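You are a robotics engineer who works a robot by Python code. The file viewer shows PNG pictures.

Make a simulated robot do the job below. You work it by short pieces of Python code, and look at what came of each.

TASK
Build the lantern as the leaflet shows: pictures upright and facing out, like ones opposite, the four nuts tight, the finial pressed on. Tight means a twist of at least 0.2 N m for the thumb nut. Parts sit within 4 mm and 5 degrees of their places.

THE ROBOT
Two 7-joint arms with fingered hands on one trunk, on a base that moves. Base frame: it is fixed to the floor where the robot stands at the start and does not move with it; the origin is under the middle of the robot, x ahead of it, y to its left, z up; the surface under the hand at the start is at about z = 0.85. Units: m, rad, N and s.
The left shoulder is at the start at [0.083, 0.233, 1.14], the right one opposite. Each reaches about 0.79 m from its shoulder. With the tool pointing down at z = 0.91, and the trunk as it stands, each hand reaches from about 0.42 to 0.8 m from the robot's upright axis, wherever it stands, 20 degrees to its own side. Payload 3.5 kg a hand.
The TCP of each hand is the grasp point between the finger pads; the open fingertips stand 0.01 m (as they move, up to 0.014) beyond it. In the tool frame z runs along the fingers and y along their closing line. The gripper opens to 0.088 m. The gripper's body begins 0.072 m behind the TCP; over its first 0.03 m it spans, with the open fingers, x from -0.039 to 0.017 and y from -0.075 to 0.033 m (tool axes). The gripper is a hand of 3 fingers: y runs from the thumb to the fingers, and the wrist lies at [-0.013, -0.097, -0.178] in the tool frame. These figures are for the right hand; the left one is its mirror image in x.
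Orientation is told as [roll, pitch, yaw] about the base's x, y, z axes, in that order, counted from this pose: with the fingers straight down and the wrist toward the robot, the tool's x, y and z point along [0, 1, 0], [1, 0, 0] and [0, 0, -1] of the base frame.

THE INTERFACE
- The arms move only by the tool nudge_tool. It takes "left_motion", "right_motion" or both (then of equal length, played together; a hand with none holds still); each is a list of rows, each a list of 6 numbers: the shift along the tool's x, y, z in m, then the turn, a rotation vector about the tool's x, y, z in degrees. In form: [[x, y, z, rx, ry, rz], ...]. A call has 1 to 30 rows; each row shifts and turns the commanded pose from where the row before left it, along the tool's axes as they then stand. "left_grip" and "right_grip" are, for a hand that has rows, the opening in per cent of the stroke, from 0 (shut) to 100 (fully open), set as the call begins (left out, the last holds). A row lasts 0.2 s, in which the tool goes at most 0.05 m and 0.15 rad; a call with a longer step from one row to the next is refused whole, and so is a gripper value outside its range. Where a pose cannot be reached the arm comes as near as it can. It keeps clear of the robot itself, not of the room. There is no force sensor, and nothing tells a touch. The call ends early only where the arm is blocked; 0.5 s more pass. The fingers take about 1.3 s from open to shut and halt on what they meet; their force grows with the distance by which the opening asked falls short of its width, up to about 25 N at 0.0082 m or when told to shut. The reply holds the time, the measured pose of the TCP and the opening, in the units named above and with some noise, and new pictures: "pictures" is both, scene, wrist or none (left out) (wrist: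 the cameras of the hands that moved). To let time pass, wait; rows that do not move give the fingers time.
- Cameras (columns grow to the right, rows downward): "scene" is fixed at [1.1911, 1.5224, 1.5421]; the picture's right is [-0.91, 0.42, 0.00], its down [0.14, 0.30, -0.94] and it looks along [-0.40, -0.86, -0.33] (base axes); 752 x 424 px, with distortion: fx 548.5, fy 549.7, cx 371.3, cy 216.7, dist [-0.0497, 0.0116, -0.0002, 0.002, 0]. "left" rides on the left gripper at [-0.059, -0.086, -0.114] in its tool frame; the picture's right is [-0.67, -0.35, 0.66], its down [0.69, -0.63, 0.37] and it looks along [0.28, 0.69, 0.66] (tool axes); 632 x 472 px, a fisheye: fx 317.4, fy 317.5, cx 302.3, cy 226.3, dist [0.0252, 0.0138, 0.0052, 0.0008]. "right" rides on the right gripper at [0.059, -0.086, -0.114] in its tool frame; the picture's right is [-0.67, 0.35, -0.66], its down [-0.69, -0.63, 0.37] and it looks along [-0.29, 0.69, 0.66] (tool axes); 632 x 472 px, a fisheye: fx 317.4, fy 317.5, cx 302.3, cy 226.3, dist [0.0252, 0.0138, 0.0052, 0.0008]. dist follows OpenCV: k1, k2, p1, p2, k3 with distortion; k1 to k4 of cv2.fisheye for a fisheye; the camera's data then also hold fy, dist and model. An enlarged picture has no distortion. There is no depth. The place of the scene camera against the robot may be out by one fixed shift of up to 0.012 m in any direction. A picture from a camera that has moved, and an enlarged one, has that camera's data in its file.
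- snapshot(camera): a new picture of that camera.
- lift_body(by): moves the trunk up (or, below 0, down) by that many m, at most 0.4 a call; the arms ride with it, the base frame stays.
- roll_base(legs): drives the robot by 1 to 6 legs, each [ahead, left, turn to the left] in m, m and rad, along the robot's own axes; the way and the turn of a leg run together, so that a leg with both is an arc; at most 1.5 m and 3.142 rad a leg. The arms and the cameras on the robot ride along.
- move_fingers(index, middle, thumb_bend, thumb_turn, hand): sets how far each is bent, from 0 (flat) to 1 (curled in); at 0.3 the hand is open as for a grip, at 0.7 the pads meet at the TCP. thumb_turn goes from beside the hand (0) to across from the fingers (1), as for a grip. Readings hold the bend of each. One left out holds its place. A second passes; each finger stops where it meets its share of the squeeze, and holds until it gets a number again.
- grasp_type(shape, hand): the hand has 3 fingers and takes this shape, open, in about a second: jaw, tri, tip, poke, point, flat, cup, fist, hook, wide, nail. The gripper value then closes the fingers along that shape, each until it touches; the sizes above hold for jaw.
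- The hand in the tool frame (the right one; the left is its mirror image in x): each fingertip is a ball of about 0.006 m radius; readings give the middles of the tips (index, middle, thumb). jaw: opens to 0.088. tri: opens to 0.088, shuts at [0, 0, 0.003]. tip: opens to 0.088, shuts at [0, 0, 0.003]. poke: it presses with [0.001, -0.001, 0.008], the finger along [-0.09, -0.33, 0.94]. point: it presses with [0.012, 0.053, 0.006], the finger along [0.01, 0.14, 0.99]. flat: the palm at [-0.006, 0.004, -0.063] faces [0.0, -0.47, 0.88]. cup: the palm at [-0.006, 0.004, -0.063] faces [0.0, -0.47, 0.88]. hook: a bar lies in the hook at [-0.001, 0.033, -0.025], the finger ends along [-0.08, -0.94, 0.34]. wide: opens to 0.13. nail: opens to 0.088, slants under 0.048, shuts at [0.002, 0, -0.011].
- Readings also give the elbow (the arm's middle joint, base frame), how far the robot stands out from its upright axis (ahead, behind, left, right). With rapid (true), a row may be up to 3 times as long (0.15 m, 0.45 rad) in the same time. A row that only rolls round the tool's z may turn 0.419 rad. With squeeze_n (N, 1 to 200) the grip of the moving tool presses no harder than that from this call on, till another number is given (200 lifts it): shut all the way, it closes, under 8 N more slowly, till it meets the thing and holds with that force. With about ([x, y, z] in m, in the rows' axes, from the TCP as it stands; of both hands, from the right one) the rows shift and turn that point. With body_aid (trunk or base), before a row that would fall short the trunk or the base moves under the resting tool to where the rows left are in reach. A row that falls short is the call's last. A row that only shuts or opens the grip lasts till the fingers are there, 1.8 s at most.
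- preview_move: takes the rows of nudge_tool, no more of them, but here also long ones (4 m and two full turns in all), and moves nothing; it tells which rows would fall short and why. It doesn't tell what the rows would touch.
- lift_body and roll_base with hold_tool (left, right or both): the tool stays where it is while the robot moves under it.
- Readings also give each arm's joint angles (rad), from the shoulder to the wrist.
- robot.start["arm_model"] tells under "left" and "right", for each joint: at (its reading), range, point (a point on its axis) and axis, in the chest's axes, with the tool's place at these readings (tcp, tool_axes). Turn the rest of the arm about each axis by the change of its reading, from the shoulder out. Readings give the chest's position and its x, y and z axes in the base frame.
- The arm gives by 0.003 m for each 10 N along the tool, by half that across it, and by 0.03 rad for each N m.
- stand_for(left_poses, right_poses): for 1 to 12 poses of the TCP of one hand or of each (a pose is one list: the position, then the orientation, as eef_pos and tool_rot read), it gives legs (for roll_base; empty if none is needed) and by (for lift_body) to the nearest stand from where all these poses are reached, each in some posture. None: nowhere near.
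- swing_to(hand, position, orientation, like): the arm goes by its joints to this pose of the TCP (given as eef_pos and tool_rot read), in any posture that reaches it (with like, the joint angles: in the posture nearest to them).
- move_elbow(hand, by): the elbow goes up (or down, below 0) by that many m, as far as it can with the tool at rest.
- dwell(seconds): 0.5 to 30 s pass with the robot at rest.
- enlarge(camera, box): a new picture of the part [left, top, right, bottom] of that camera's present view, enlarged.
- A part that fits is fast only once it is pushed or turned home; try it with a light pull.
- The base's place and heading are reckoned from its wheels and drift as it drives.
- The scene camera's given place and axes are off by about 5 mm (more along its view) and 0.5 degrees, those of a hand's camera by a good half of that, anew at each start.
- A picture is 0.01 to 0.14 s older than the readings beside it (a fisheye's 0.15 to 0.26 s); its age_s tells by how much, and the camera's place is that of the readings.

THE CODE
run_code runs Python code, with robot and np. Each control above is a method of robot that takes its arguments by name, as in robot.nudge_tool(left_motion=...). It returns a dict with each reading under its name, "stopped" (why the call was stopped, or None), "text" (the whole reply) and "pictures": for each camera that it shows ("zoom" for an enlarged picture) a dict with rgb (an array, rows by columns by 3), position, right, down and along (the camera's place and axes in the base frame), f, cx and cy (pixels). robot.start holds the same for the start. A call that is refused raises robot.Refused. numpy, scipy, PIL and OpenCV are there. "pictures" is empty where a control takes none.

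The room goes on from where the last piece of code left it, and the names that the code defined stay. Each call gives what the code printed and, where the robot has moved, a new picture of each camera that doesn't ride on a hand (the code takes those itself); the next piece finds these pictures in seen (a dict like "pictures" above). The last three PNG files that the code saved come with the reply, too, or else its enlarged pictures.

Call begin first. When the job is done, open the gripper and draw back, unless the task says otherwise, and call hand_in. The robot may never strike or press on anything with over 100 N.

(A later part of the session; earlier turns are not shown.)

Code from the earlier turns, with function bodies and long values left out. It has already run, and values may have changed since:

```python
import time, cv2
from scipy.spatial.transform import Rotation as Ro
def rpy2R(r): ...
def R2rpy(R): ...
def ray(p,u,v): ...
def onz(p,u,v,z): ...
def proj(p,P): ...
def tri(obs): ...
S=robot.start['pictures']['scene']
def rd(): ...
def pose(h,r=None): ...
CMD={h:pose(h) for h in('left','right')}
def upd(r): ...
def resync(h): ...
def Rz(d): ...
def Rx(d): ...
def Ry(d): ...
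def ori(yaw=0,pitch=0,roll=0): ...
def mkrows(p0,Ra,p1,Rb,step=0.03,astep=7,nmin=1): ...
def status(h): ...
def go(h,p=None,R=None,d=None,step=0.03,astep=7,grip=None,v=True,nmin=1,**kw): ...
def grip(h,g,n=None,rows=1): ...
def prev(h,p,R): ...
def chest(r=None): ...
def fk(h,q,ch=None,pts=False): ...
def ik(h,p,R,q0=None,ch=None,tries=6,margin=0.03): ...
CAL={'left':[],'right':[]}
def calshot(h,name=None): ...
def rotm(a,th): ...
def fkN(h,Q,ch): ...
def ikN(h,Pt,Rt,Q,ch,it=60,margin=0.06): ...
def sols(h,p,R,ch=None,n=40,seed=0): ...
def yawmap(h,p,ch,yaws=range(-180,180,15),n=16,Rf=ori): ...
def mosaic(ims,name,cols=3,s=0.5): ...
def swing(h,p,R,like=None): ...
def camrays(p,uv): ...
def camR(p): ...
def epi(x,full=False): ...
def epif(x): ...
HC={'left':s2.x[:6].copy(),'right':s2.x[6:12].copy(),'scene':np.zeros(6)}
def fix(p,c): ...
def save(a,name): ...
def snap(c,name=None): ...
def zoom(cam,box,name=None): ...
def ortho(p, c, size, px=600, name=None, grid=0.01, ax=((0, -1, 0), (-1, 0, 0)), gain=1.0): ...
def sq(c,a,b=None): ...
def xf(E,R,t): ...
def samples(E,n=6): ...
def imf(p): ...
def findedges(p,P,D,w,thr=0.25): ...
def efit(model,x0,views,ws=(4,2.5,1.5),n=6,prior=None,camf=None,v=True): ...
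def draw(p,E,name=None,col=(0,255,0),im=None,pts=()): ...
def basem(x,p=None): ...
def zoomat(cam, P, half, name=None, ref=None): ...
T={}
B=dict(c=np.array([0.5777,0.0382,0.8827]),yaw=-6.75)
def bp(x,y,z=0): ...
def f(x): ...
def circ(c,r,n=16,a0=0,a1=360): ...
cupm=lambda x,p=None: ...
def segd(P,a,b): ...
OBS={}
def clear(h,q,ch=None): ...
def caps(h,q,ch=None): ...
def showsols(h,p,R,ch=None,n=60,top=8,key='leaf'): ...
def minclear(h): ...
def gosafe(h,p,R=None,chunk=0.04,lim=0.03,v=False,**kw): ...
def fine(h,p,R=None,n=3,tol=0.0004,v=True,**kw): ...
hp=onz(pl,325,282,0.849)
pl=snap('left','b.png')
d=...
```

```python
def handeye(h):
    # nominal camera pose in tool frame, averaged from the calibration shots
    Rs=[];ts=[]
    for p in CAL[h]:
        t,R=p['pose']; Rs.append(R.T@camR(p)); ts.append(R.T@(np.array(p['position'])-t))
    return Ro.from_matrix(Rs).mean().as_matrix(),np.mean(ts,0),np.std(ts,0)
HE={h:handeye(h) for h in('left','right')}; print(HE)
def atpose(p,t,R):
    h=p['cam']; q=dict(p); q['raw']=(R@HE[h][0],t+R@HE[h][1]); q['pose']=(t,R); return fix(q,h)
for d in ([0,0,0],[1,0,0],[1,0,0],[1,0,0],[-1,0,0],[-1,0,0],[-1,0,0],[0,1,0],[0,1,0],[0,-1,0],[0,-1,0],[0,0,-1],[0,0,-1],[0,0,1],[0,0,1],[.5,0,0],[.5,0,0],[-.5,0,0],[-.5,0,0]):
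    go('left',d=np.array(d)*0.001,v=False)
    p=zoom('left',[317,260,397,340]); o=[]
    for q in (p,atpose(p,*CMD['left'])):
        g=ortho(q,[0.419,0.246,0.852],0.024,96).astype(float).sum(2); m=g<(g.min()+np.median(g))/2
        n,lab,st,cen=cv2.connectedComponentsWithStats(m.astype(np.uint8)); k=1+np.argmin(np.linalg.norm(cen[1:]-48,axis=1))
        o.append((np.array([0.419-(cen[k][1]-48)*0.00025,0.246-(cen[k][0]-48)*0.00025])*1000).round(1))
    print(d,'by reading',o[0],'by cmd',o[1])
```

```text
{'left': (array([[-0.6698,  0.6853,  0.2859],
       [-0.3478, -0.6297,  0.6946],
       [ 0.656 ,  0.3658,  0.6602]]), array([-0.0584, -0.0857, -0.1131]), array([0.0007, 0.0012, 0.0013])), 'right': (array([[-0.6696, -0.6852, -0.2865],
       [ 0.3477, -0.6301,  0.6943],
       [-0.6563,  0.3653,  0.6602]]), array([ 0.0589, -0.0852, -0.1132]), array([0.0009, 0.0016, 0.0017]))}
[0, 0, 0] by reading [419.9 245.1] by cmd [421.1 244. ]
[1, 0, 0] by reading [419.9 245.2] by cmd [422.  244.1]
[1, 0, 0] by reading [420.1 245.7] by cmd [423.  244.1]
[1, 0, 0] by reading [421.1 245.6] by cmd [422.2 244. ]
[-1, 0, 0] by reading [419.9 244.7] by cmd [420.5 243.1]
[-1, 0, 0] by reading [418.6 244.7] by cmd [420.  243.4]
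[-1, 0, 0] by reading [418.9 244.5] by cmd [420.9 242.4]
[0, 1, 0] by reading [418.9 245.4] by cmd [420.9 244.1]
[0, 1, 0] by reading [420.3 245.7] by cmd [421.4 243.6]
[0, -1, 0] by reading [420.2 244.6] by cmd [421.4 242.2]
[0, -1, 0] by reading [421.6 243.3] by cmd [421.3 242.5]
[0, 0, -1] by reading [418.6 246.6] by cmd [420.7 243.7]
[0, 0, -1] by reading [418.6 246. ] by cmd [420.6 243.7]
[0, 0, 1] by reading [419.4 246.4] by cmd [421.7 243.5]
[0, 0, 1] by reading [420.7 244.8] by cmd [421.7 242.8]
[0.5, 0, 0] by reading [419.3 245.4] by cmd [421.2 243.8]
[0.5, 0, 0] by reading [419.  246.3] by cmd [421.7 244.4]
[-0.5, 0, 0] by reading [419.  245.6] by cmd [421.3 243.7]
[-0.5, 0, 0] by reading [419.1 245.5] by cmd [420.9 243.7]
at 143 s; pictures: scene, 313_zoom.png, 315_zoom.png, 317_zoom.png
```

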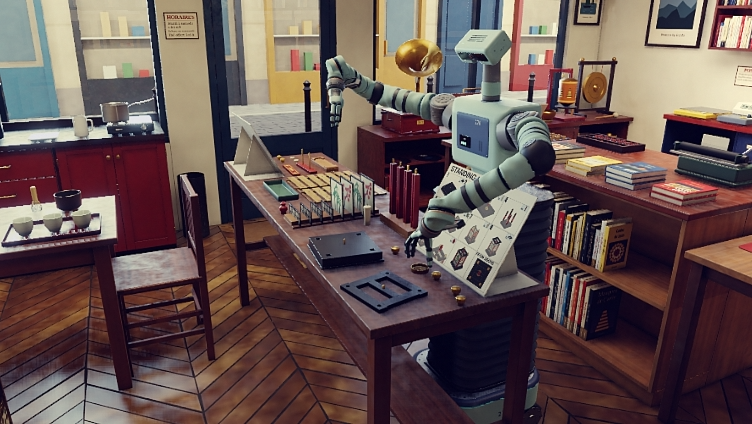

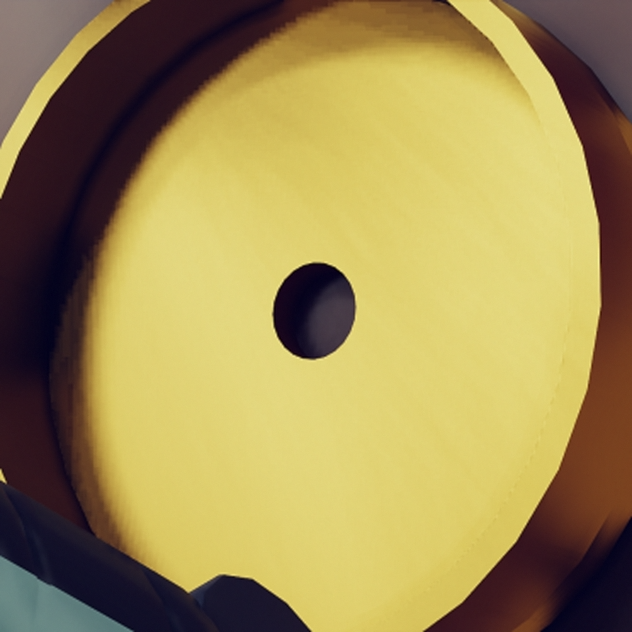

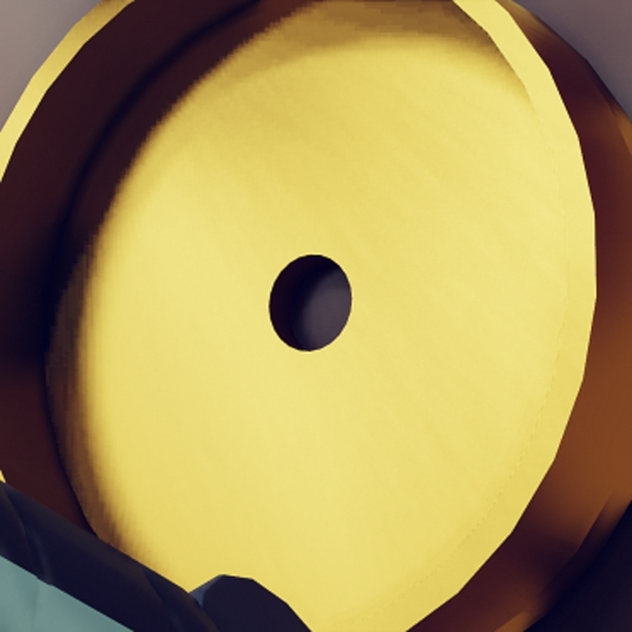

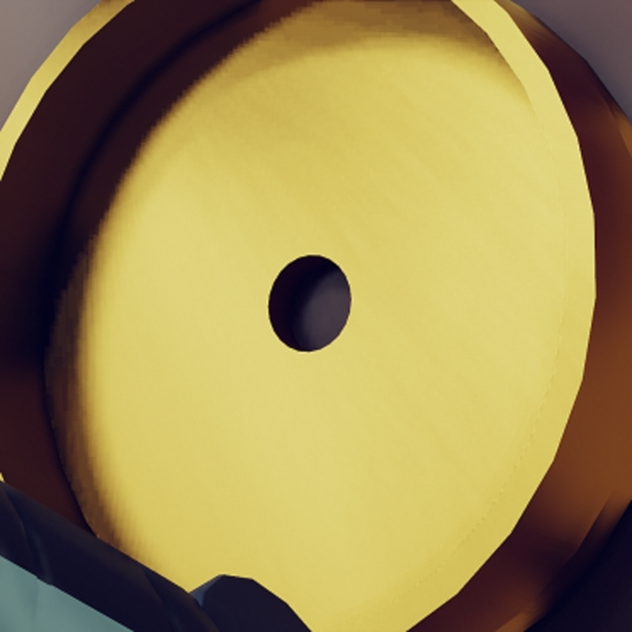

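```python
def tiny(): save(np.zeros((8,8,3),np.uint8),'t.png')
def trim(h,k=0.5):
    p,R=pose(h); pc,Rc=CMD[h]; CMD[h]=(pc+k*(p-pc),Ro.from_rotvec(k*Ro.from_matrix(R@Rc.T).as_rotvec()).as_matrix()@Rc)
CMD['left']=(CMD['left'][0]+[-0.0011,0.0007,-0.0008],CMD['left'][1])
go('left',[0.4198,0.2455,0.8615],step=0.01)
grip('left',0,n=10); print(rd()['left_fingertips'])
zz=zoomat('scene',[0.42,0.25,0.88],36,'a.png')
```

```text
left pos [0.4198 0.2469 0.8616] rpy [  0.1   0.  -79.9] err_mm [0.  1.4 0.1] aerr [-0.2  0.1 -0.1] w 0.0761
left pos [0.4198 0.2469 0.8619] rpy [  0.2   0.  -79.9] err_mm [0.  1.4 0.4] aerr [-0.2  0.  -0.1] w 0.0485 [0.49, 0.49, 0.46, 1.0]
[[-0.007, 0.0288, 0.0037], [0.0076, 0.0291, 0.0029], [0.0007, -0.0314, 0.003]]
at 145 s; pictures: scene, a.png
```

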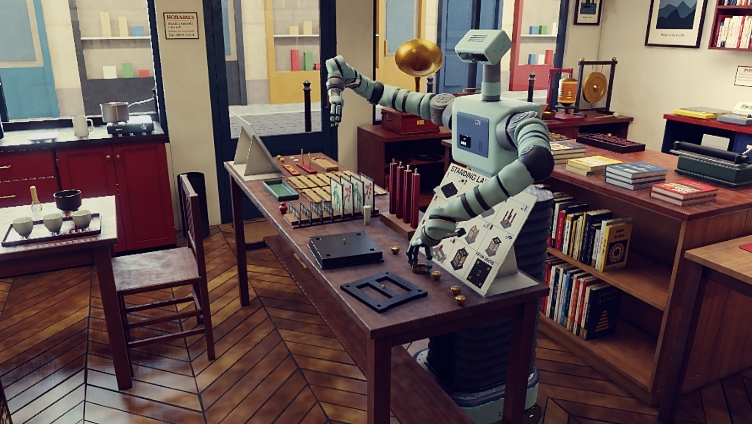

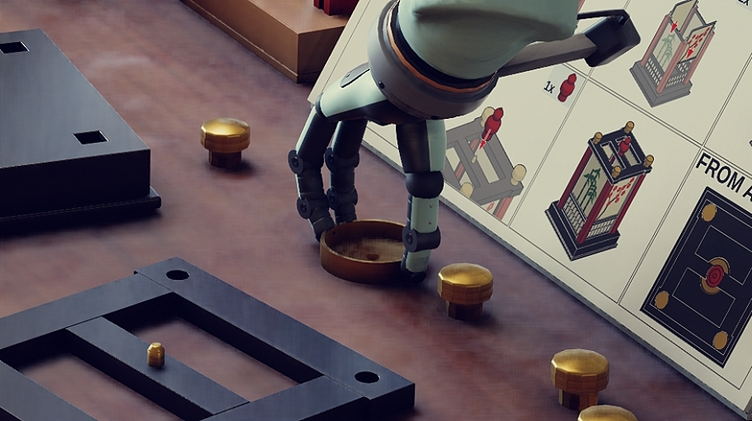

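```python
go('left',d=[0,0,0.03],step=0.006)
print(rd()['left_fingertips'])
z1=zoom('left',[270,220,390,340],'a.png'); z2=zoomat('scene',[0.42,0.25,0.89],36,'b.png')
```

```text
left pos [0.4183 0.2466 0.8916] rpy [  0.2  -0.1 -79.8] err_mm [-1.5  1.1  0.1] aerr [-0.2 -0.   0. ] w 0.0457
[[-0.0064, 0.0281, 0.0026], [0.0064, 0.0278, 0.0032], [-0.0003, -0.0308, 0.0024]]
at 147 s; pictures: scene, a.png, b.png
```

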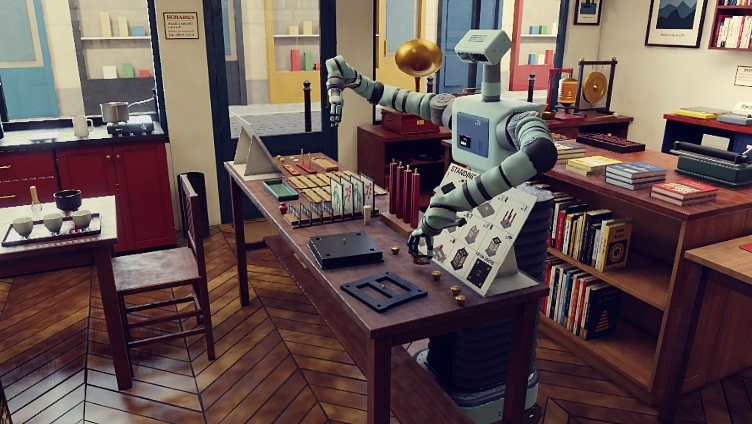

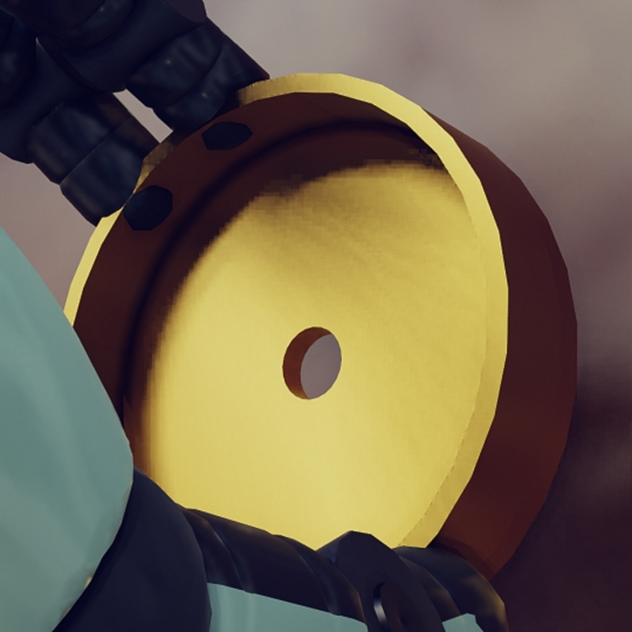

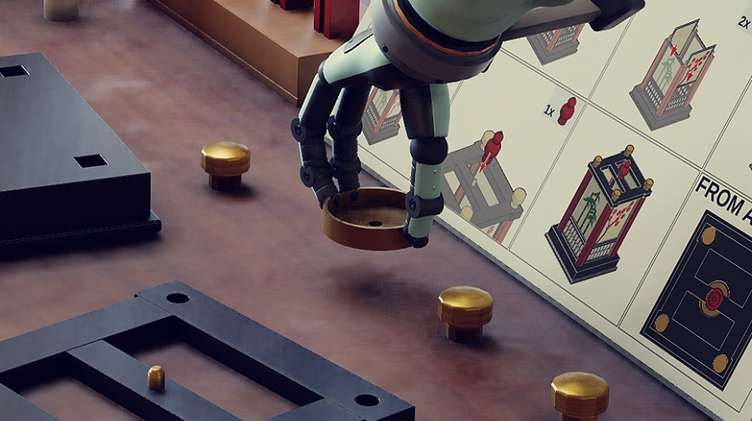

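```python
grip('left',0,n=5)
gosafe('left',[0.44,0.24,0.96])
gosafe('left',[0.5777,0.0382,0.96],ori(-45),v=True)
gosafe('left',[0.5777,0.0382,0.925],v=True,chunk=0.02)
z1=zoom('left',[270,220,390,340],'a.png'); z2=zoomat('scene',[0.5777,0.0382,0.91],36,'b.png'); snap('left','c.png');
```

```text
left pos [0.4183 0.2466 0.8914] rpy [  0.2   0.  -79.9] err_mm [-1.5  1.1 -0.1] aerr [-0.2  0.  -0.1] w 0.0473 [0.5, 0.5, 0.47, 1.0]
left pos [0.4407 0.2408 0.9617] rpy [  0.2   0.  -79.9] err_mm [0.7 0.8 1.7] aerr [-0.2  0.  -0.1] w 0.0458 ('leaf', ('upper', 0.099))
1 leaf upper 0.096 [0.2419, 0.4696, 1.2695] [1.436, 1.276, -1.698, 1.785, 2.368, -0.688, -0.756]
2 leaf upper 0.098 [0.2658, 0.4463, 1.274] [1.501, 1.187, -1.749, 1.752, 2.278, -0.607, -0.586]
3 leaf upper 0.102 [0.2835, 0.4188, 1.2841] [1.592, 1.087, -1.848, 1.716, 2.199, -0.49, -0.435]
4 leaf upper 0.107 [0.3067, 0.385, 1.291] [1.676, 0.972, -1.936, 1.655, 2.119, -0.412, -0.241]
5 leaf upper 0.111 [0.3218, 0.3523, 1.3046] [1.749, 0.846, -2.021, 1.578, 2.061, -0.332, -0.056]
6 leaf upper 0.119 [0.3383, 0.31, 1.3137] [1.791, 0.709, -2.094, 1.468, 2.07, -0.286, 0.07]
7 leaf upper 0.12 [0.3451, 0.2658, 1.3165] [1.845, 0.567, -2.18, 1.363, 2.07, -0.248, 0.237]
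left pos [0.5765 0.0392 0.9615] rpy [  0.1   0.1 -45.1] err_mm [-1.2  1.   1.5] aerr [ 0.1 -0.  -0.1] w 0.0474 ('leaf', ('upper', 0.12))
1 leaf upper 0.115 [0.3452, 0.262, 1.306] [1.812, 0.543, -2.19, 1.337, 2.044, -0.218, 0.239]
2 leaf upper 0.109 [0.349, 0.2615, 1.2922] [1.778, 0.52, -2.204, 1.311, 2.018, -0.187, 0.243]
left pos [0.5763 0.0391 0.9246] rpy [  0.2  -0.1 -45.2] err_mm [-1.4  0.9 -0.4] aerr [ 0.1 -0.2 -0.2] w 0.0474 ('leaf', ('upper', 0.109))
at 158 s; pictures: scene, a.png, b.png, c.png
```

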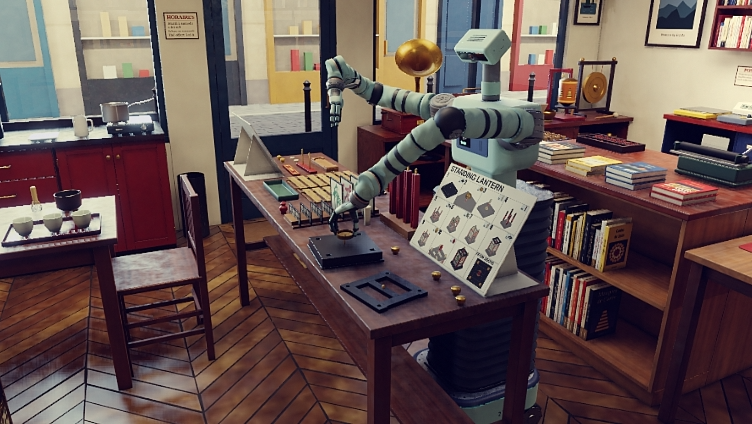

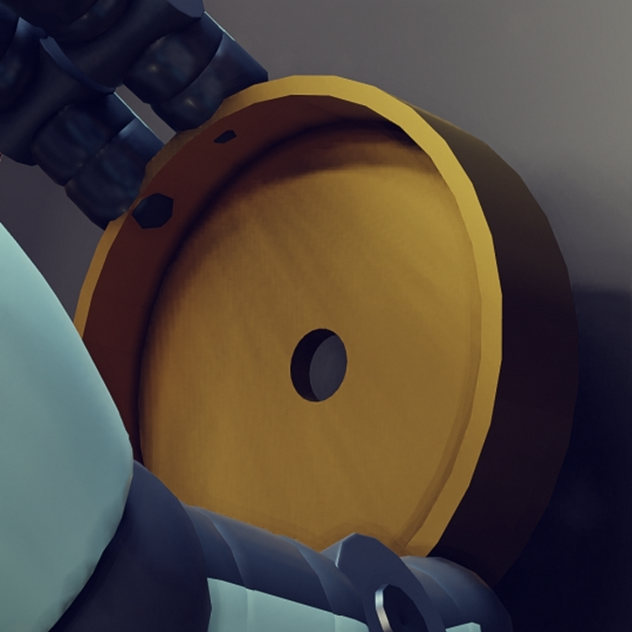

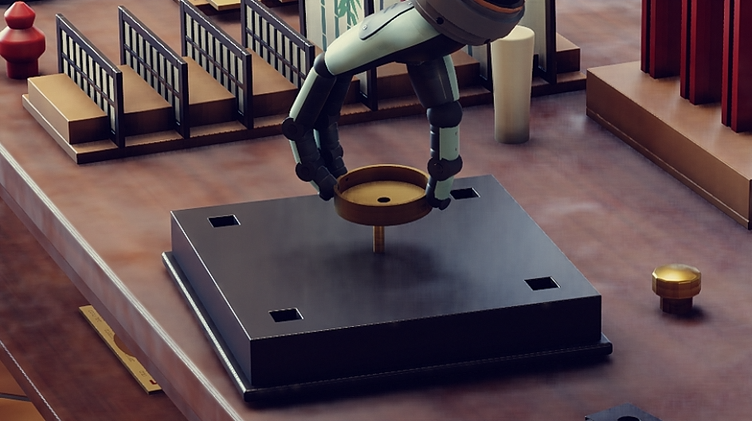

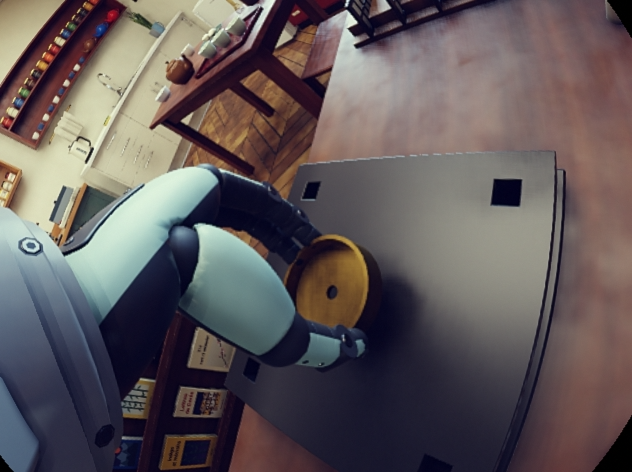

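```python
def baseE(): return basem([*B['c'],B['yaw'],0.095,0.07,0.007])
def shiftcam(p,x,about):
    q=dict(p); dR=Ro.from_rotvec(x[:3]).as_matrix()
    q['position']=about+dR@(np.array(p['position'])-about)+x[3:6]
    for k in('right','down','along'): q[k]=dR@np.array(p[k])
    return q
def anchor(p,others=(),E=None,ws=(5,3,2,1.5),pr=(0.004,0.002),n=8):
    E=E or baseE(); ab=B['c'].copy() if p['cam']=='scene' else np.array(p['position'])
    if p['cam']=='scene': pr=(1e-4,0.001)
    x=efit(lambda x,p:E,np.zeros(6),[p],ws=ws,n=n,prior=[pr[0]]*3+[pr[1]]*3,camf=lambda x,i,p:shiftcam(p,x,ab),v=False)
    print('anchor',p['cam'],np.degrees(x[:3]).round(2),(x[3:]*1000).round(1))
    return [shiftcam(q,x,ab) for q in (p,*others)]
pl=snap('left'); pla,z1a=anchor(pl,[z1]); z2a,=anchor(z2,ws=(4,2,1.5))
X=tri([(z1a,319,365),(z2a,383.5,199.5)]); print(X,(X[0]-B['c'])*1000, proj(z2a,B['c']))
mosaic([draw(pla,baseE()),draw(z2a,baseE(),pts=[B['c']])],'a.png',2,0.9)
```

```text
anchor left [0.04 0.01 0.04] [ 0.2 -0.6  2.2]
anchor scene [0. 0. 0.] [-0.3  0.4  0.3]
(array([0.5747, 0.0397, 0.9161]), [0.0001, 0.0001]) [-2.9661  1.5093 30.4097] [[378.2035 251.2676]]
at 158 s; pictures: a.png
```

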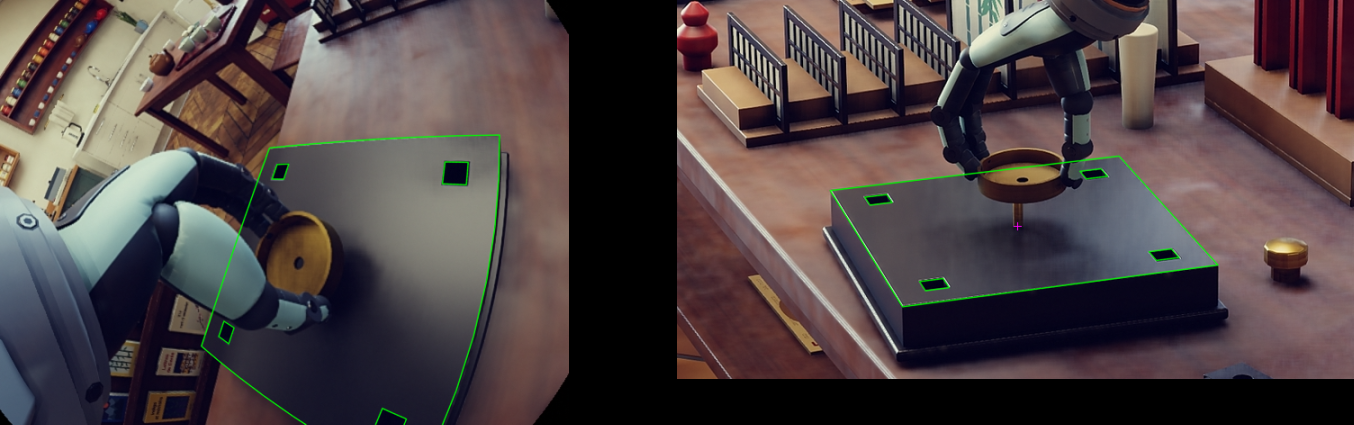

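```python
go('left',d=[0.003,-0.0015,-0.0075],step=0.004)
z1=zoom('left',[290,250,370,330],'a.png'); z2=zoomat('scene',[0.5777,0.0382,0.90],36,'b.png'); pl=snap('left')
pla,z1a=anchor(pl,[z1]); z2a,=anchor(z2,ws=(4,2,1.5)); print(proj(z2a,B['c']+[0,0,0.023]),proj(z1a,B['c']+[0,0,0.023]),proj(z1a,B['c']+[0,0,0.018]))
```

```text
left pos [0.5802 0.0369 0.9178] rpy [  0.2  -0.1 -45.2] err_mm [-0.5  0.2  0.3] aerr [ 0.1 -0.2 -0.2] w 0.0474
anchor left [-0.02  0.03  0.08] [-0.8  0.5  0.1]
anchor scene [0. 0. 0.] [-0.2  0.5  0.2]
[[377.4917 194.2789]] [[325.4344 312.2976]] [[369.7345 329.3863]]
at 159 s; pictures: scene, a.png, b.png
```

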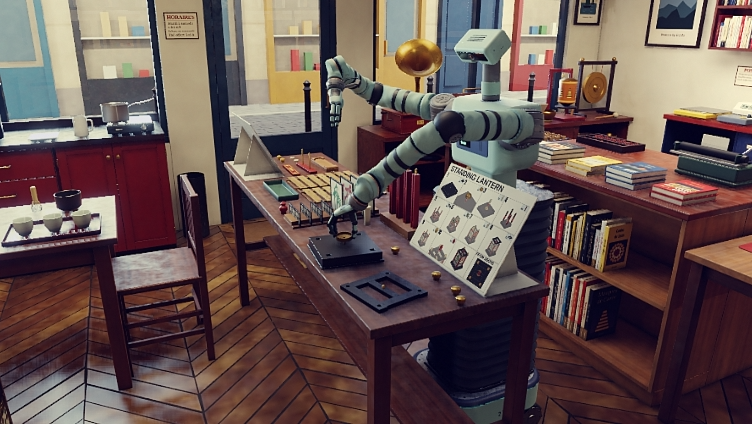

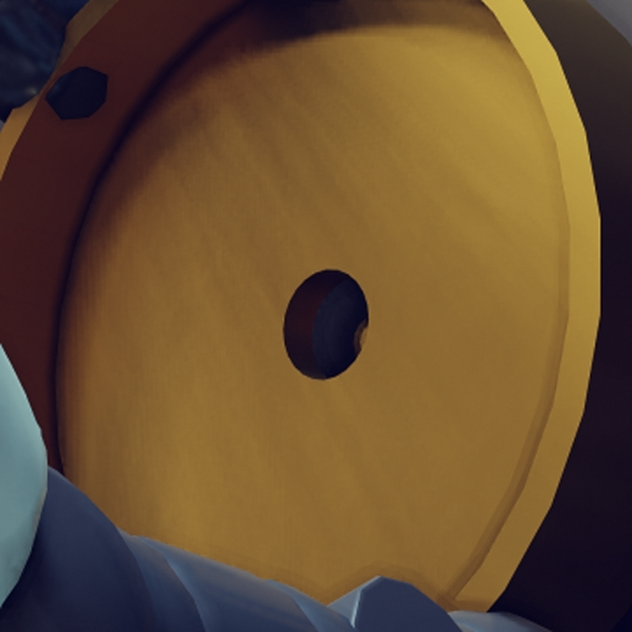

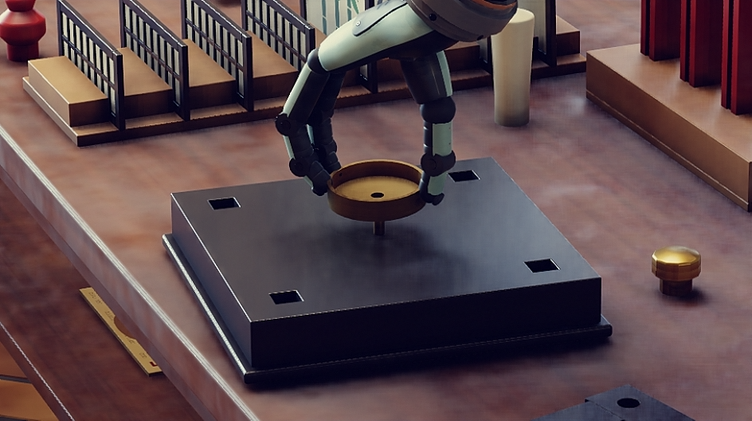

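```python
go('left',d=[0,0,-0.008],step=0.002)
z1=zoom('left',[290,250,370,330],'a.png'); z2=zoomat('scene',[0.5777,0.0382,0.90],36,'b.png')
```

```text
left pos [0.5791 0.0365 0.9104] rpy [  0.2   0.  -45.2] err_mm [-1.6 -0.2  0.9] aerr [ 0.2 -0.2 -0.2] w 0.0478
at 160 s; pictures: scene, a.png, b.png
```

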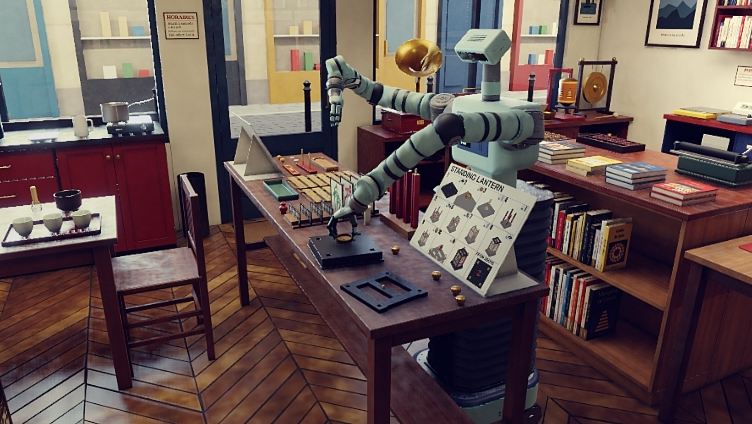

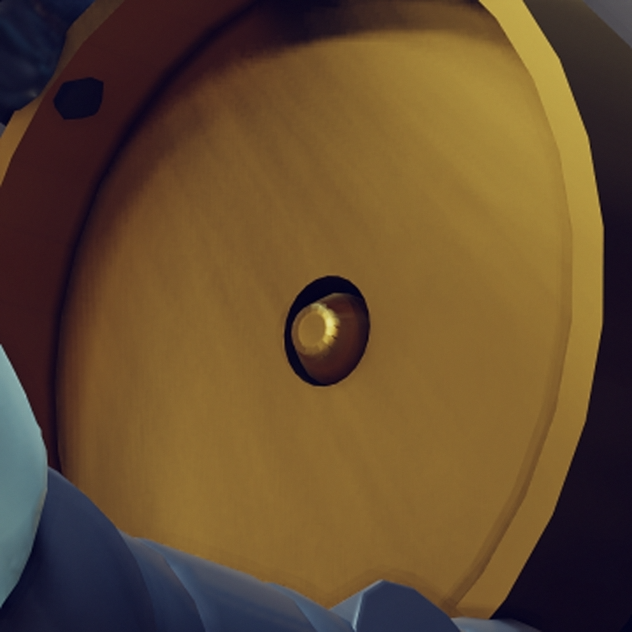

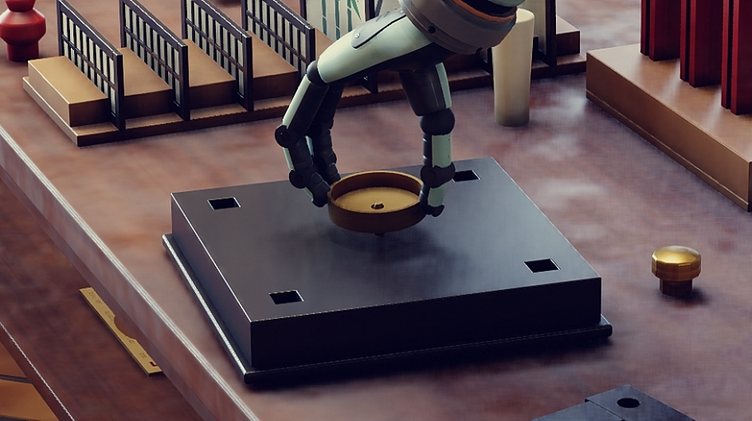

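```python
go('left',d=[0,0,-0.012],step=0.002)
z1=zoom('left',[270,220,390,340])
grip('left',75)
go('left',d=[0,0,0.08],step=0.015)
z2=zoomat('scene',[0.5777,0.0382,0.90],36); z3=zoomat('left',B['c'],50)
mosaic([z1['rgb'],z3['rgb']],'a.png',2,0.7); save(z2['rgb'],'b.png')
```

```text
left pos [0.5811 0.0364 0.8997] rpy [  0.2  -0.1 -45. ] err_mm [ 0.4 -0.3  2.2] aerr [ 0.  -0.2 -0. ] w 0.0481
left pos [0.5812 0.0366 0.8992] rpy [  0.2  -0.1 -45. ] err_mm [ 0.5 -0.1  1.7] aerr [ 0.  -0.2 -0. ] w 0.0693 [0.4, 0.4, 0.38, 0.98]
left pos [0.5799 0.038  0.9794] rpy [  0.2  -0.1 -45. ] err_mm [-0.8  1.3  1.9] aerr [ 0.1 -0.2 -0. ] w 0.0687
at 164 s; pictures: scene, a.png, b.png
```

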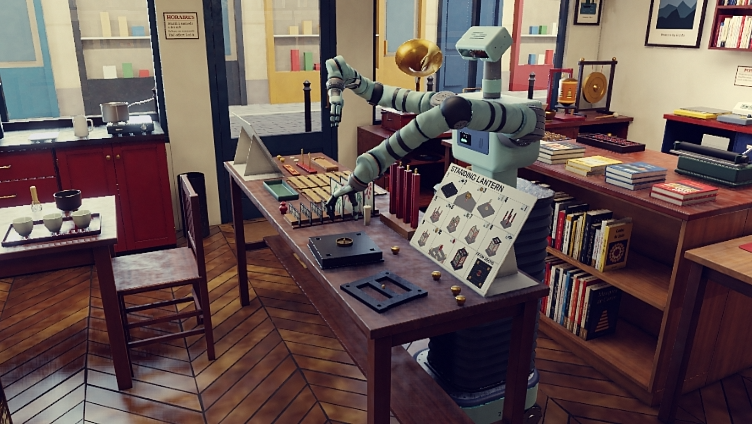

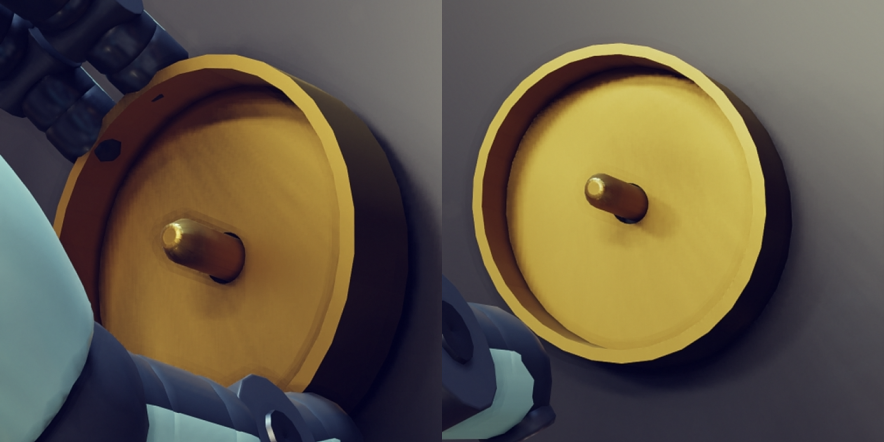

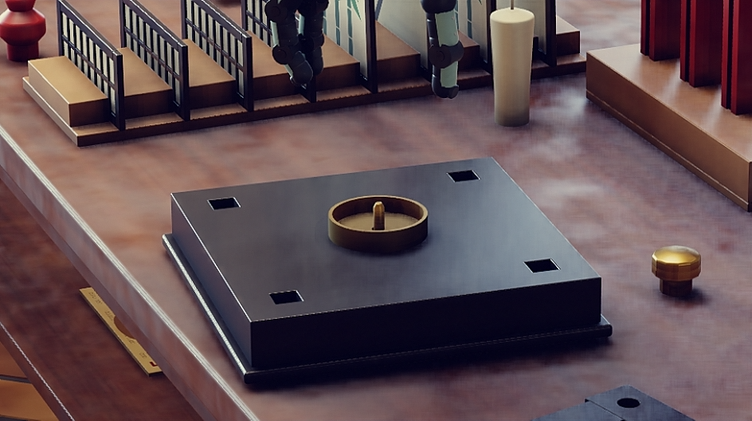

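```python
gosafe('left',[0.56,0.1,1.1]); go('left',[0.5,0.33,1.2],ori(-60))
go('right',[0.50,-0.2,1.12],ori(70)); 
pa=snap('right'); za=zoomat('right',[0.43,-0.3,0.95],105,'a.png')
go('right',[0.48,-0.3,1.12],ori(0)); 
pb=snap('right'); zb=zoomat('right',[0.52,-0.3,0.92],125,'b.png')
zc=zoomat('scene',[0.5,-0.28,0.92],36,'c.png')
```

```text
left pos [0.5588 0.1008 1.1014] rpy [  0.2  -0.1 -45. ] err_mm [-1.2  0.8  1.4] aerr [ 0.  -0.2 -0. ] w 0.0687 ('leaf', ('upper', 0.143))
left pos [0.5011 0.3309 1.1985] rpy [  0.   -0.2 -60. ] err_mm [ 1.1  0.9 -1.5] aerr [-0.2 -0.1 -0. ] w 0.0687
right pos [ 0.4983 -0.2002  1.1213] rpy [-0.1  0.1 70. ] err_mm [-1.7 -0.2  1.3] aerr [-0.1 -0.  -0. ] w 0.0878
right pos [ 0.4786 -0.3014  1.1184] rpy [ 0.1  0.  -0.1] err_mm [-1.4 -1.4 -1.6] aerr [ 0.1 -0.  -0.1] w 0.0878
at 175 s; pictures: scene, a.png, b.png, c.png
```

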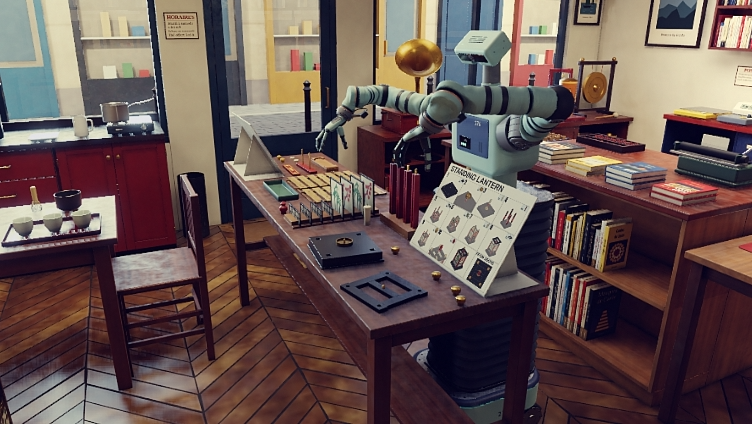

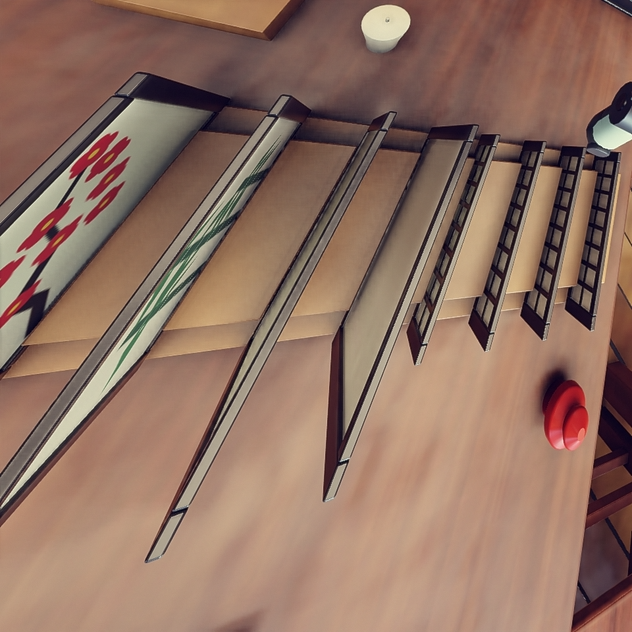

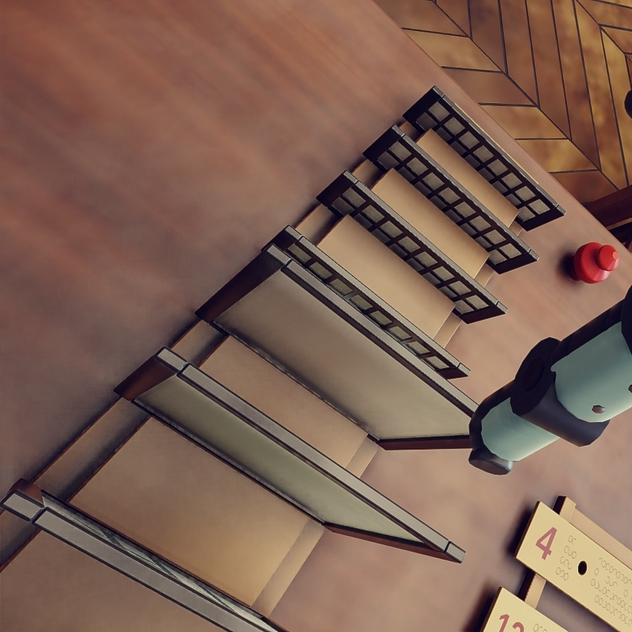

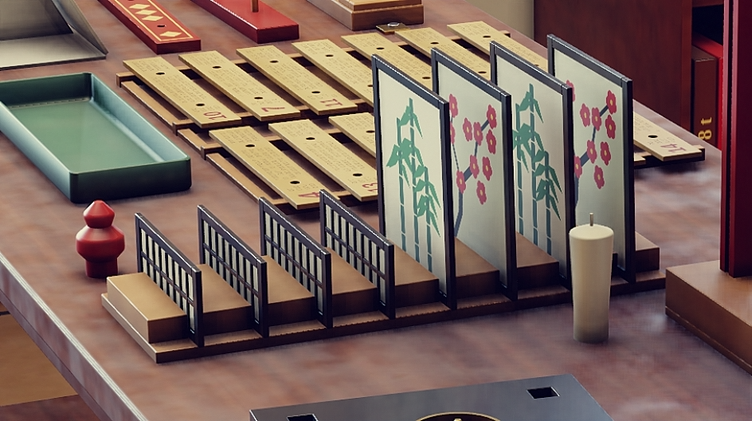

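```python
O={'L1+':[(za,618,152),(zb,434,88),(zc,199,271)],'L1-':[(za,592,329),(zb,563,213),(zc,138,213)],
'L2+':[(za,582,147),(zb,394,127),(zc,264,262)],'L2-':[(za,544,339),(zb,537,258),(zc,201,205)],
'L3+':[(za,542,141),(zb,346,173),(zc,328,253)],'L3-':[(za,488,350),(zb,506,311),(zc,262,198)],
'L4+':[(za,496,135),(zb,287,228),(zc,392,245)],'L4-':[(za,418,364),(zb,467,372),(zc,323,190)],
'P1+':[(za,473,125),(zb,270,248),(zc,450,102)],'P1-':[(za,329,499),(zc,375,55)],
'P2+':[(za,392,112),(zb,161,352),(zc,508,95)],'P2-':[(za,152,560),(zb,463,556),(zc,434,49)],
'P3+':[(za,286,95),(zb,5,503),(zc,569,88)],'P4+':[(za,141,73),(zc,629,80)],
'cand':[(za,386,21),(zc,591,231)],'fin':[(za,582,435),(zb,611,258),(zc,99,202)]}
for k,o in O.items(): T[k]=tri(o); print(k,T[k])
o,d=ray(zc,452,309); print('P1 bottom',o+d*(T['P1+'][0][1]-o[1])/d[1])
o,d=ray(zc,199,347); print('L1 bottom',o+d*(T['L1+'][0][1]-o[1])/d[1])
D=np.linalg.norm(zc['position']-T['cand'][0]); print('candle dia',45/zc['f']*D,35/zc['f']*D,'bottom',onz(zc,591,337,0.85))
print('thick',np.linalg.norm(onz(zb,157,356,0.99)-onz(zb,165,348,0.99)))
tiny()
```

```text
L1+ (array([ 0.6297, -0.2503,  0.9075]), [0.0029, 0.0034, 0.0007])
L1- (array([ 0.6288, -0.3773,  0.9073]), [0.003, 0.003, 0.0003])
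L2+ (array([ 0.5876, -0.2498,  0.9071]), [0.0027, 0.0031, 0.0004])
L2- (array([ 0.5866, -0.3769,  0.9073]), [0.0026, 0.0025, 0.0008])
L3+ (array([ 0.5457, -0.249 ,  0.9071]), [0.0022, 0.0025, 0.0004])
L3- (array([ 0.545 , -0.3766,  0.9065]), [0.0028, 0.0025, 0.001])
L4+ (array([ 0.5038, -0.2481,  0.9066]), [0.0007, 0.0014, 0.0008])
L4- (array([ 0.5027, -0.3754,  0.9064]), [0.0024, 0.0017, 0.0008])
P1+ (array([ 0.4643, -0.2468,  0.9957]), [0.0004, 0.0017, 0.0019])
P1- (array([ 0.4646, -0.3735,  0.9952]), [0.0014, 0.0014])
P2+ (array([ 0.4235, -0.2461,  0.995 ]), [0.0003, 0.0002, 0.0003])
P2- (array([ 0.4214, -0.3751,  0.9934]), [0.0021, 0.0015, 0.0007])
P3+ (array([ 0.381 , -0.2454,  0.9945]), [0.001, 0.0011, 0.0002])
P4+ (array([ 0.3393, -0.2455,  0.9947]), [0.0004, 0.0004])
cand (array([ 0.3945, -0.1845,  0.919 ]), [0.0001, 0.0001])
fin (array([ 0.6375, -0.4358,  0.8987]), [0.0048, 0.0048, 0.0001])
P1 bottom [ 0.4636 -0.2468  0.8578]
L1 bottom [ 0.6315 -0.2503  0.8575]
candle dia 0.02812240835927958 0.02187298427943967 bottom [ 0.3963 -0.1808  0.85  ]
thick 0.002804288999531637
at 175 s; pictures: t.png
```

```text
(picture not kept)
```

```python
def handcaps(h,p,R,g=0.04):
    s=1 if h=='right' else -1; T_=lambda x,y,z:p+R@np.array([s*x,y,z]); a=g/2+0.006
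    return {'f1':(T_(0.005,a,0.003),T_(0.01,0.022+a*0.55,-0.04),0.008),'f2':(T_(-0.009,a,0.003),T_(-0.014,0.022+a*0.55,-0.04),0.008),
    'palm':(T_(-0.002,0.022+a*0.45,-0.05),T_(-0.005,0.0,-0.09),0.021),'thumb':(T_(0,-a,0.003),T_(0,-0.02-a*0.5,-0.04),0.008),'thumb2':(T_(0,-0.02-a*0.5,-0.04),T_(-0.005,-0.042,-0.09),0.012),
    'hand':(T_(-0.012,-0.062,-0.125),T_(-0.013,-0.097,-0.178),0.04),'cam':(T_(0.059,-0.086,-0.114),T_(0.064,-0.10,-0.127),0.018)}
GW={'left':0.04,'right':0.04}
def caps(h,q,ch=None):
    p,R,J=fk(h,q,ch,True); P=[j[1] for j in J]; s=1 if h=='right' else -1
    p=p+R@FKO[h]
    return {'upper':(P[2],P[3],0.055),'fore':(P[3],P[5],0.048),'wrist':(P[5],p+R@np.array([-0.013*s,-0.097,-0.178]),0.042),**handcaps(h,p,R,GW[h])}
FKO={h:np.zeros(3) for h in('left','right')}
for h in FKO:
    a,b=fk(h,rd()[h+'_joint angles']); FKO[h]=b.T@(pose(h)[0]-a); print(h,FKO[h])
def drawcaps(p,C,im=None):
    im=(p['rgb'] if im is None else im).copy()
    for a,b,r in C.values():
        for P in np.linspace(a,b,4):
            u=proj(p,P)[0]; rr=r*p['f']/((P-p['position'])@p['along']); cv2.circle(im,(int(u[0]),int(u[1])),int(rr),(0,255,0),1)
    return im
zz=zoomat('scene',pose('right')[0]+[-0.08,0,0.1],50); GW['right']=0.088
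save(drawcaps(zz,caps('right',rd()['right_joint angles'])),'a.png'); GW['right']=0.045;GW['left']=0.045
OBS['panels']=np.array([[x,y,z] for x in (0.339,0.381,0.4225,0.464) for y in np.linspace(-0.375,-0.246,10) for z in (0.88,0.91,0.94,0.97,0.995)])
OBS['posts']=np.array([[0.294+dx,y+dy,z] for y in(-0.175,-0.119,-0.064,-0.009) for dx in(-.01,.01) for dy in(-.01,.01) for z in np.linspace(0.88,1.071,10)]+[[0.294,y,1.089] for y in(-0.175,-0.119,-0.064,-0.009)])
def best(h,p,R,ch=None,n=40):
    Q,P=sols(h,np.array(p),R,ch,n); b=None
    for q,PP in zip(Q,P):
        c=clear(h,q,ch); m=min(v[1] for v in c.values())
        if b is None or m>b[0]: b=(m,q.round(2),PP[3].round(2),{k:v for k,v in c.items() if v[1]<0.05})
    return b
for h in('right','left'):
    for yaw in range(-180,180,30): print(h,yaw,best(h,[0.395,-0.184,0.91],ori(yaw)))
```

```text
left [0.0019 0.0014 0.0025]
right [-0.002   0.0025  0.0037]
right -180 (0.012, array([ 1.89,  0.53, -2.51,  1.46, -0.71,  1.35, -0.02]), array([ 0.34, -0.26,  1.32]), {'posts': ('palm', 0.034), 'panels': ('cam', 0.012)})
right -150 (0.031, array([ 1.71,  0.64, -2.09,  1.52, -1.48,  1.68, -0.12]), array([ 0.34, -0.3 ,  1.28]), {'posts': ('palm', 0.038), 'panels': ('f1', 0.031)})
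right -120 (0.014, array([ 1.61,  0.66, -1.91,  1.67, -2.  ,  1.91, -0.41]), array([ 0.34, -0.31,  1.26]), {'panels': ('palm', 0.014)})
right -90 (0.009, array([ 1.43,  0.72, -1.69,  1.87, -2.63,  2.23, -0.88]), array([ 0.33, -0.34,  1.21]), {'posts': ('fore', 0.031), 'panels': ('palm', 0.009)})
right -60 (-0.012, array([ 1.62,  0.75, -1.95,  2.07, -2.65,  1.87, -0.92]), array([ 0.33, -0.33,  1.26]), {'posts': ('fore', -0.012), 'panels': ('palm', 0.012)})
right -30 (-0.026, array([ 1.84,  0.73, -2.29,  2.21, -2.78,  1.44, -0.87]), array([ 0.33, -0.32,  1.32]), {'posts': ('hand', -0.026), 'panels': ('f2', 0.021)})
right 0 (-0.027, array([ 0.32,  0.71, -0.58,  2.27,  2.8 ,  1.89, -2.84]), array([ 0.13, -0.42,  1.  ]), {'posts': ('fore', -0.027), 'panels': ('hand', 0.02)})
right 30 (-0.011, array([ 0.61,  1.14, -0.92,  2.23, -2.79,  1.15, -2.71]), array([ 0.17, -0.49,  1.12]), {'posts': ('cam', -0.011), 'panels': ('hand', 0.003)})
right 60 (-0.003, array([ 0.32,  0.8 , -0.38,  2.05, -2.48,  1.47,  2.38]), array([ 0.13, -0.44,  1.03]), {'posts': ('cam', 0.026), 'panels': ('hand', -0.003)})
right 90 (-0.001, array([ 1.86, -0.33,  2.5 ,  1.86, -0.51, -2.04, -2.16]), array([ 0.3 , -0.06,  1.24]), {'posts': ('fore', 0.044), 'panels': ('hand', -0.001)})
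right 120 (0.003, array([ 1.82, -0.34,  2.42,  1.67,  0.94,  2.13, -0.71]), array([ 0.3 , -0.06,  1.23]), {'panels': ('hand', 0.003)})
right 150 (0.012, array([ 1.87, -0.32,  2.5 ,  1.52,  0.68,  2.01, -0.93]), array([ 0.3 , -0.06,  1.24]), {'posts': ('palm', 0.04), 'panels': ('cam', 0.012)})
left -180 None
left -150 None
left -120 (0.01, array([ 1.96, -0.2 , -2.49,  0.9 , -2.31, -0.96, -1.63]), array([0.3 , 0.06, 1.26]), {'panels': ('palm', 0.01)})
left -90 (0.013, array([ 2.13, -0.18, -2.5 ,  1.25, -1.88, -0.47, -1.84]), array([0.28, 0.05, 1.31]), {'posts': ('cam', 0.014), 'panels': ('palm', 0.013)})
left -60 (-0.01, array([ 1.26,  0.14, -1.35,  1.45, -2.62,  1.1 , -2.81]), array([0.32, 0.19, 1.12]), {'leaf': ('upper', 0.004), 'posts': ('cam', -0.01), 'panels': ('palm', 0.014)})
left -30 (-0.026, array([ 2.25, -0.25, -2.31,  1.44,  1.2 , -0.48,  2.33]), array([0.25, 0.02, 1.33]), {'posts': ('fore', -0.026), 'panels': ('palm', 0.028)})
left 0 (-0.042, array([ 1.81, -0.14, -1.84,  1.3 , -2.45,  1.41, -1.5 ]), array([0.3 , 0.07, 1.24]), {'posts': ('fore', -0.042), 'panels': ('cam', 0.021)})
left 30 (-0.025, array([ 1.87, -0.34, -1.92,  0.96,  1.95, -1.63,  2.76]), array([0.27, 0.02, 1.23]), {'posts': ('fore', -0.025), 'panels': ('cam', 0.011)})
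left 60 None
left 90 None
left 120 None
left 150 None
at 175 s; pictures: a.png
```

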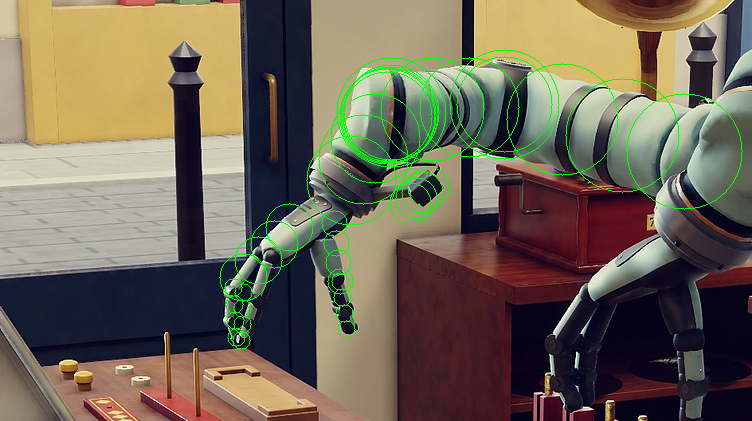

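```python
def prevp(h,W):
    p0,Ra=CMD[h]; rows=[]
    for p,R in W:
        p=np.array(p,float); rows+=mkrows(p0,Ra,p,R,0.08,20); p0,Ra=p,R
    t=robot.preview_move(**{h+'_motion':rows})['text'].split('fingertips')[0]
    print(len(rows),'rows:',t[:420].replace('\n',' | ')); return t.startswith('every')
W=[([0.46,-0.24,1.14],ori(75)),([0.41,-0.19,1.12],ori(150)),([0.395,-0.184,0.914],ori(150))]
prevp('right',W)
showsols('right',[0.395,-0.184,0.914],ori(150),top=6,key='panels')
showsols('right',[0.5777,0.0382,0.955],ori(70),top=5,key='posts')
tiny()
```

```text
11 rows: right hand would fall short: row 7, 8, 9 (row 7: joint 5 at its end (1 is at the shoulder); short by 0.008 m and 0.157 rad; another posture of the arm reaches the last pose; with body_aid the robot looks for a place from which the rows are in reach) | right 
   [ 0.7   0.56 -0.47  1.52  2.69 -2.8  -0.54] elb [ 0.24 -0.36  1.04] ('cam', 0.016)
   [ 0.76  0.66 -0.61  1.52  2.55 -2.5  -0.79] elb [ 0.25 -0.38  1.06] ('cam', 0.016)
   [ 0.89  0.79 -0.87  1.53 -2.14  2.16  0.6 ] elb [ 0.26 -0.4   1.1 ] ('cam', 0.016)
   [ 1.21  0.93 -1.39  1.54 -1.59  1.7   0.72] elb [ 0.29 -0.41  1.19] ('cam', 0.016)
   [ 1.88 -0.32  2.51  1.52  0.68  2.01 -0.93] elb [ 0.3  -0.06  1.24] ('cam', 0.016)
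   [ 1.7   0.84 -2.16  1.53 -0.86  1.27  0.54] elb [ 0.32 -0.35  1.29] ('cam', 0.016)
   [ 1.06 -0.15  0.11  0.93  0.98 -1.74 -0.33] elb [ 0.29 -0.15  1.08] ('upper', -0.036)
   [ 1.06 -0.19  0.2   0.93  0.91 -1.76 -0.36] elb [ 0.29 -0.14  1.08] ('upper', -0.044)
   [ 1.07 -0.23  0.28  0.93  0.85 -1.78 -0.39] elb [ 0.28 -0.13  1.08] ('upper', -0.044)
   [ 1.51  0.4  -1.55  0.95  2.24 -0.83 -0.38] elb [ 0.35 -0.24  1.21] ('upper', 0.089)
   [ 1.88  0.22 -2.46  0.94  0.24  0.62  1.64] elb [ 0.34 -0.17  1.29] ('upper', 0.14)
at 175 s; pictures: scene, t.png
```

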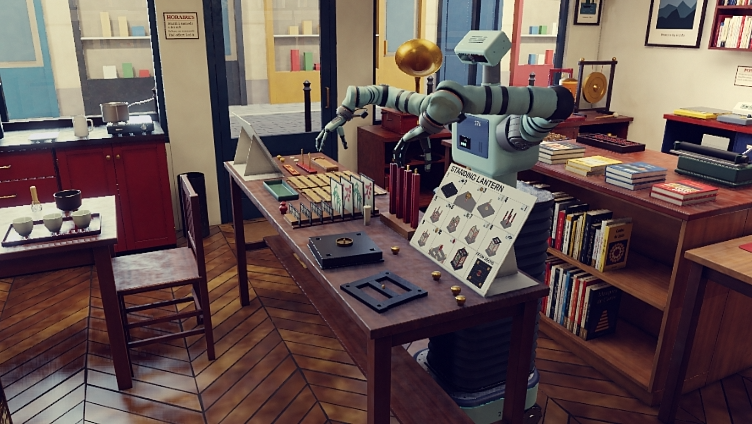

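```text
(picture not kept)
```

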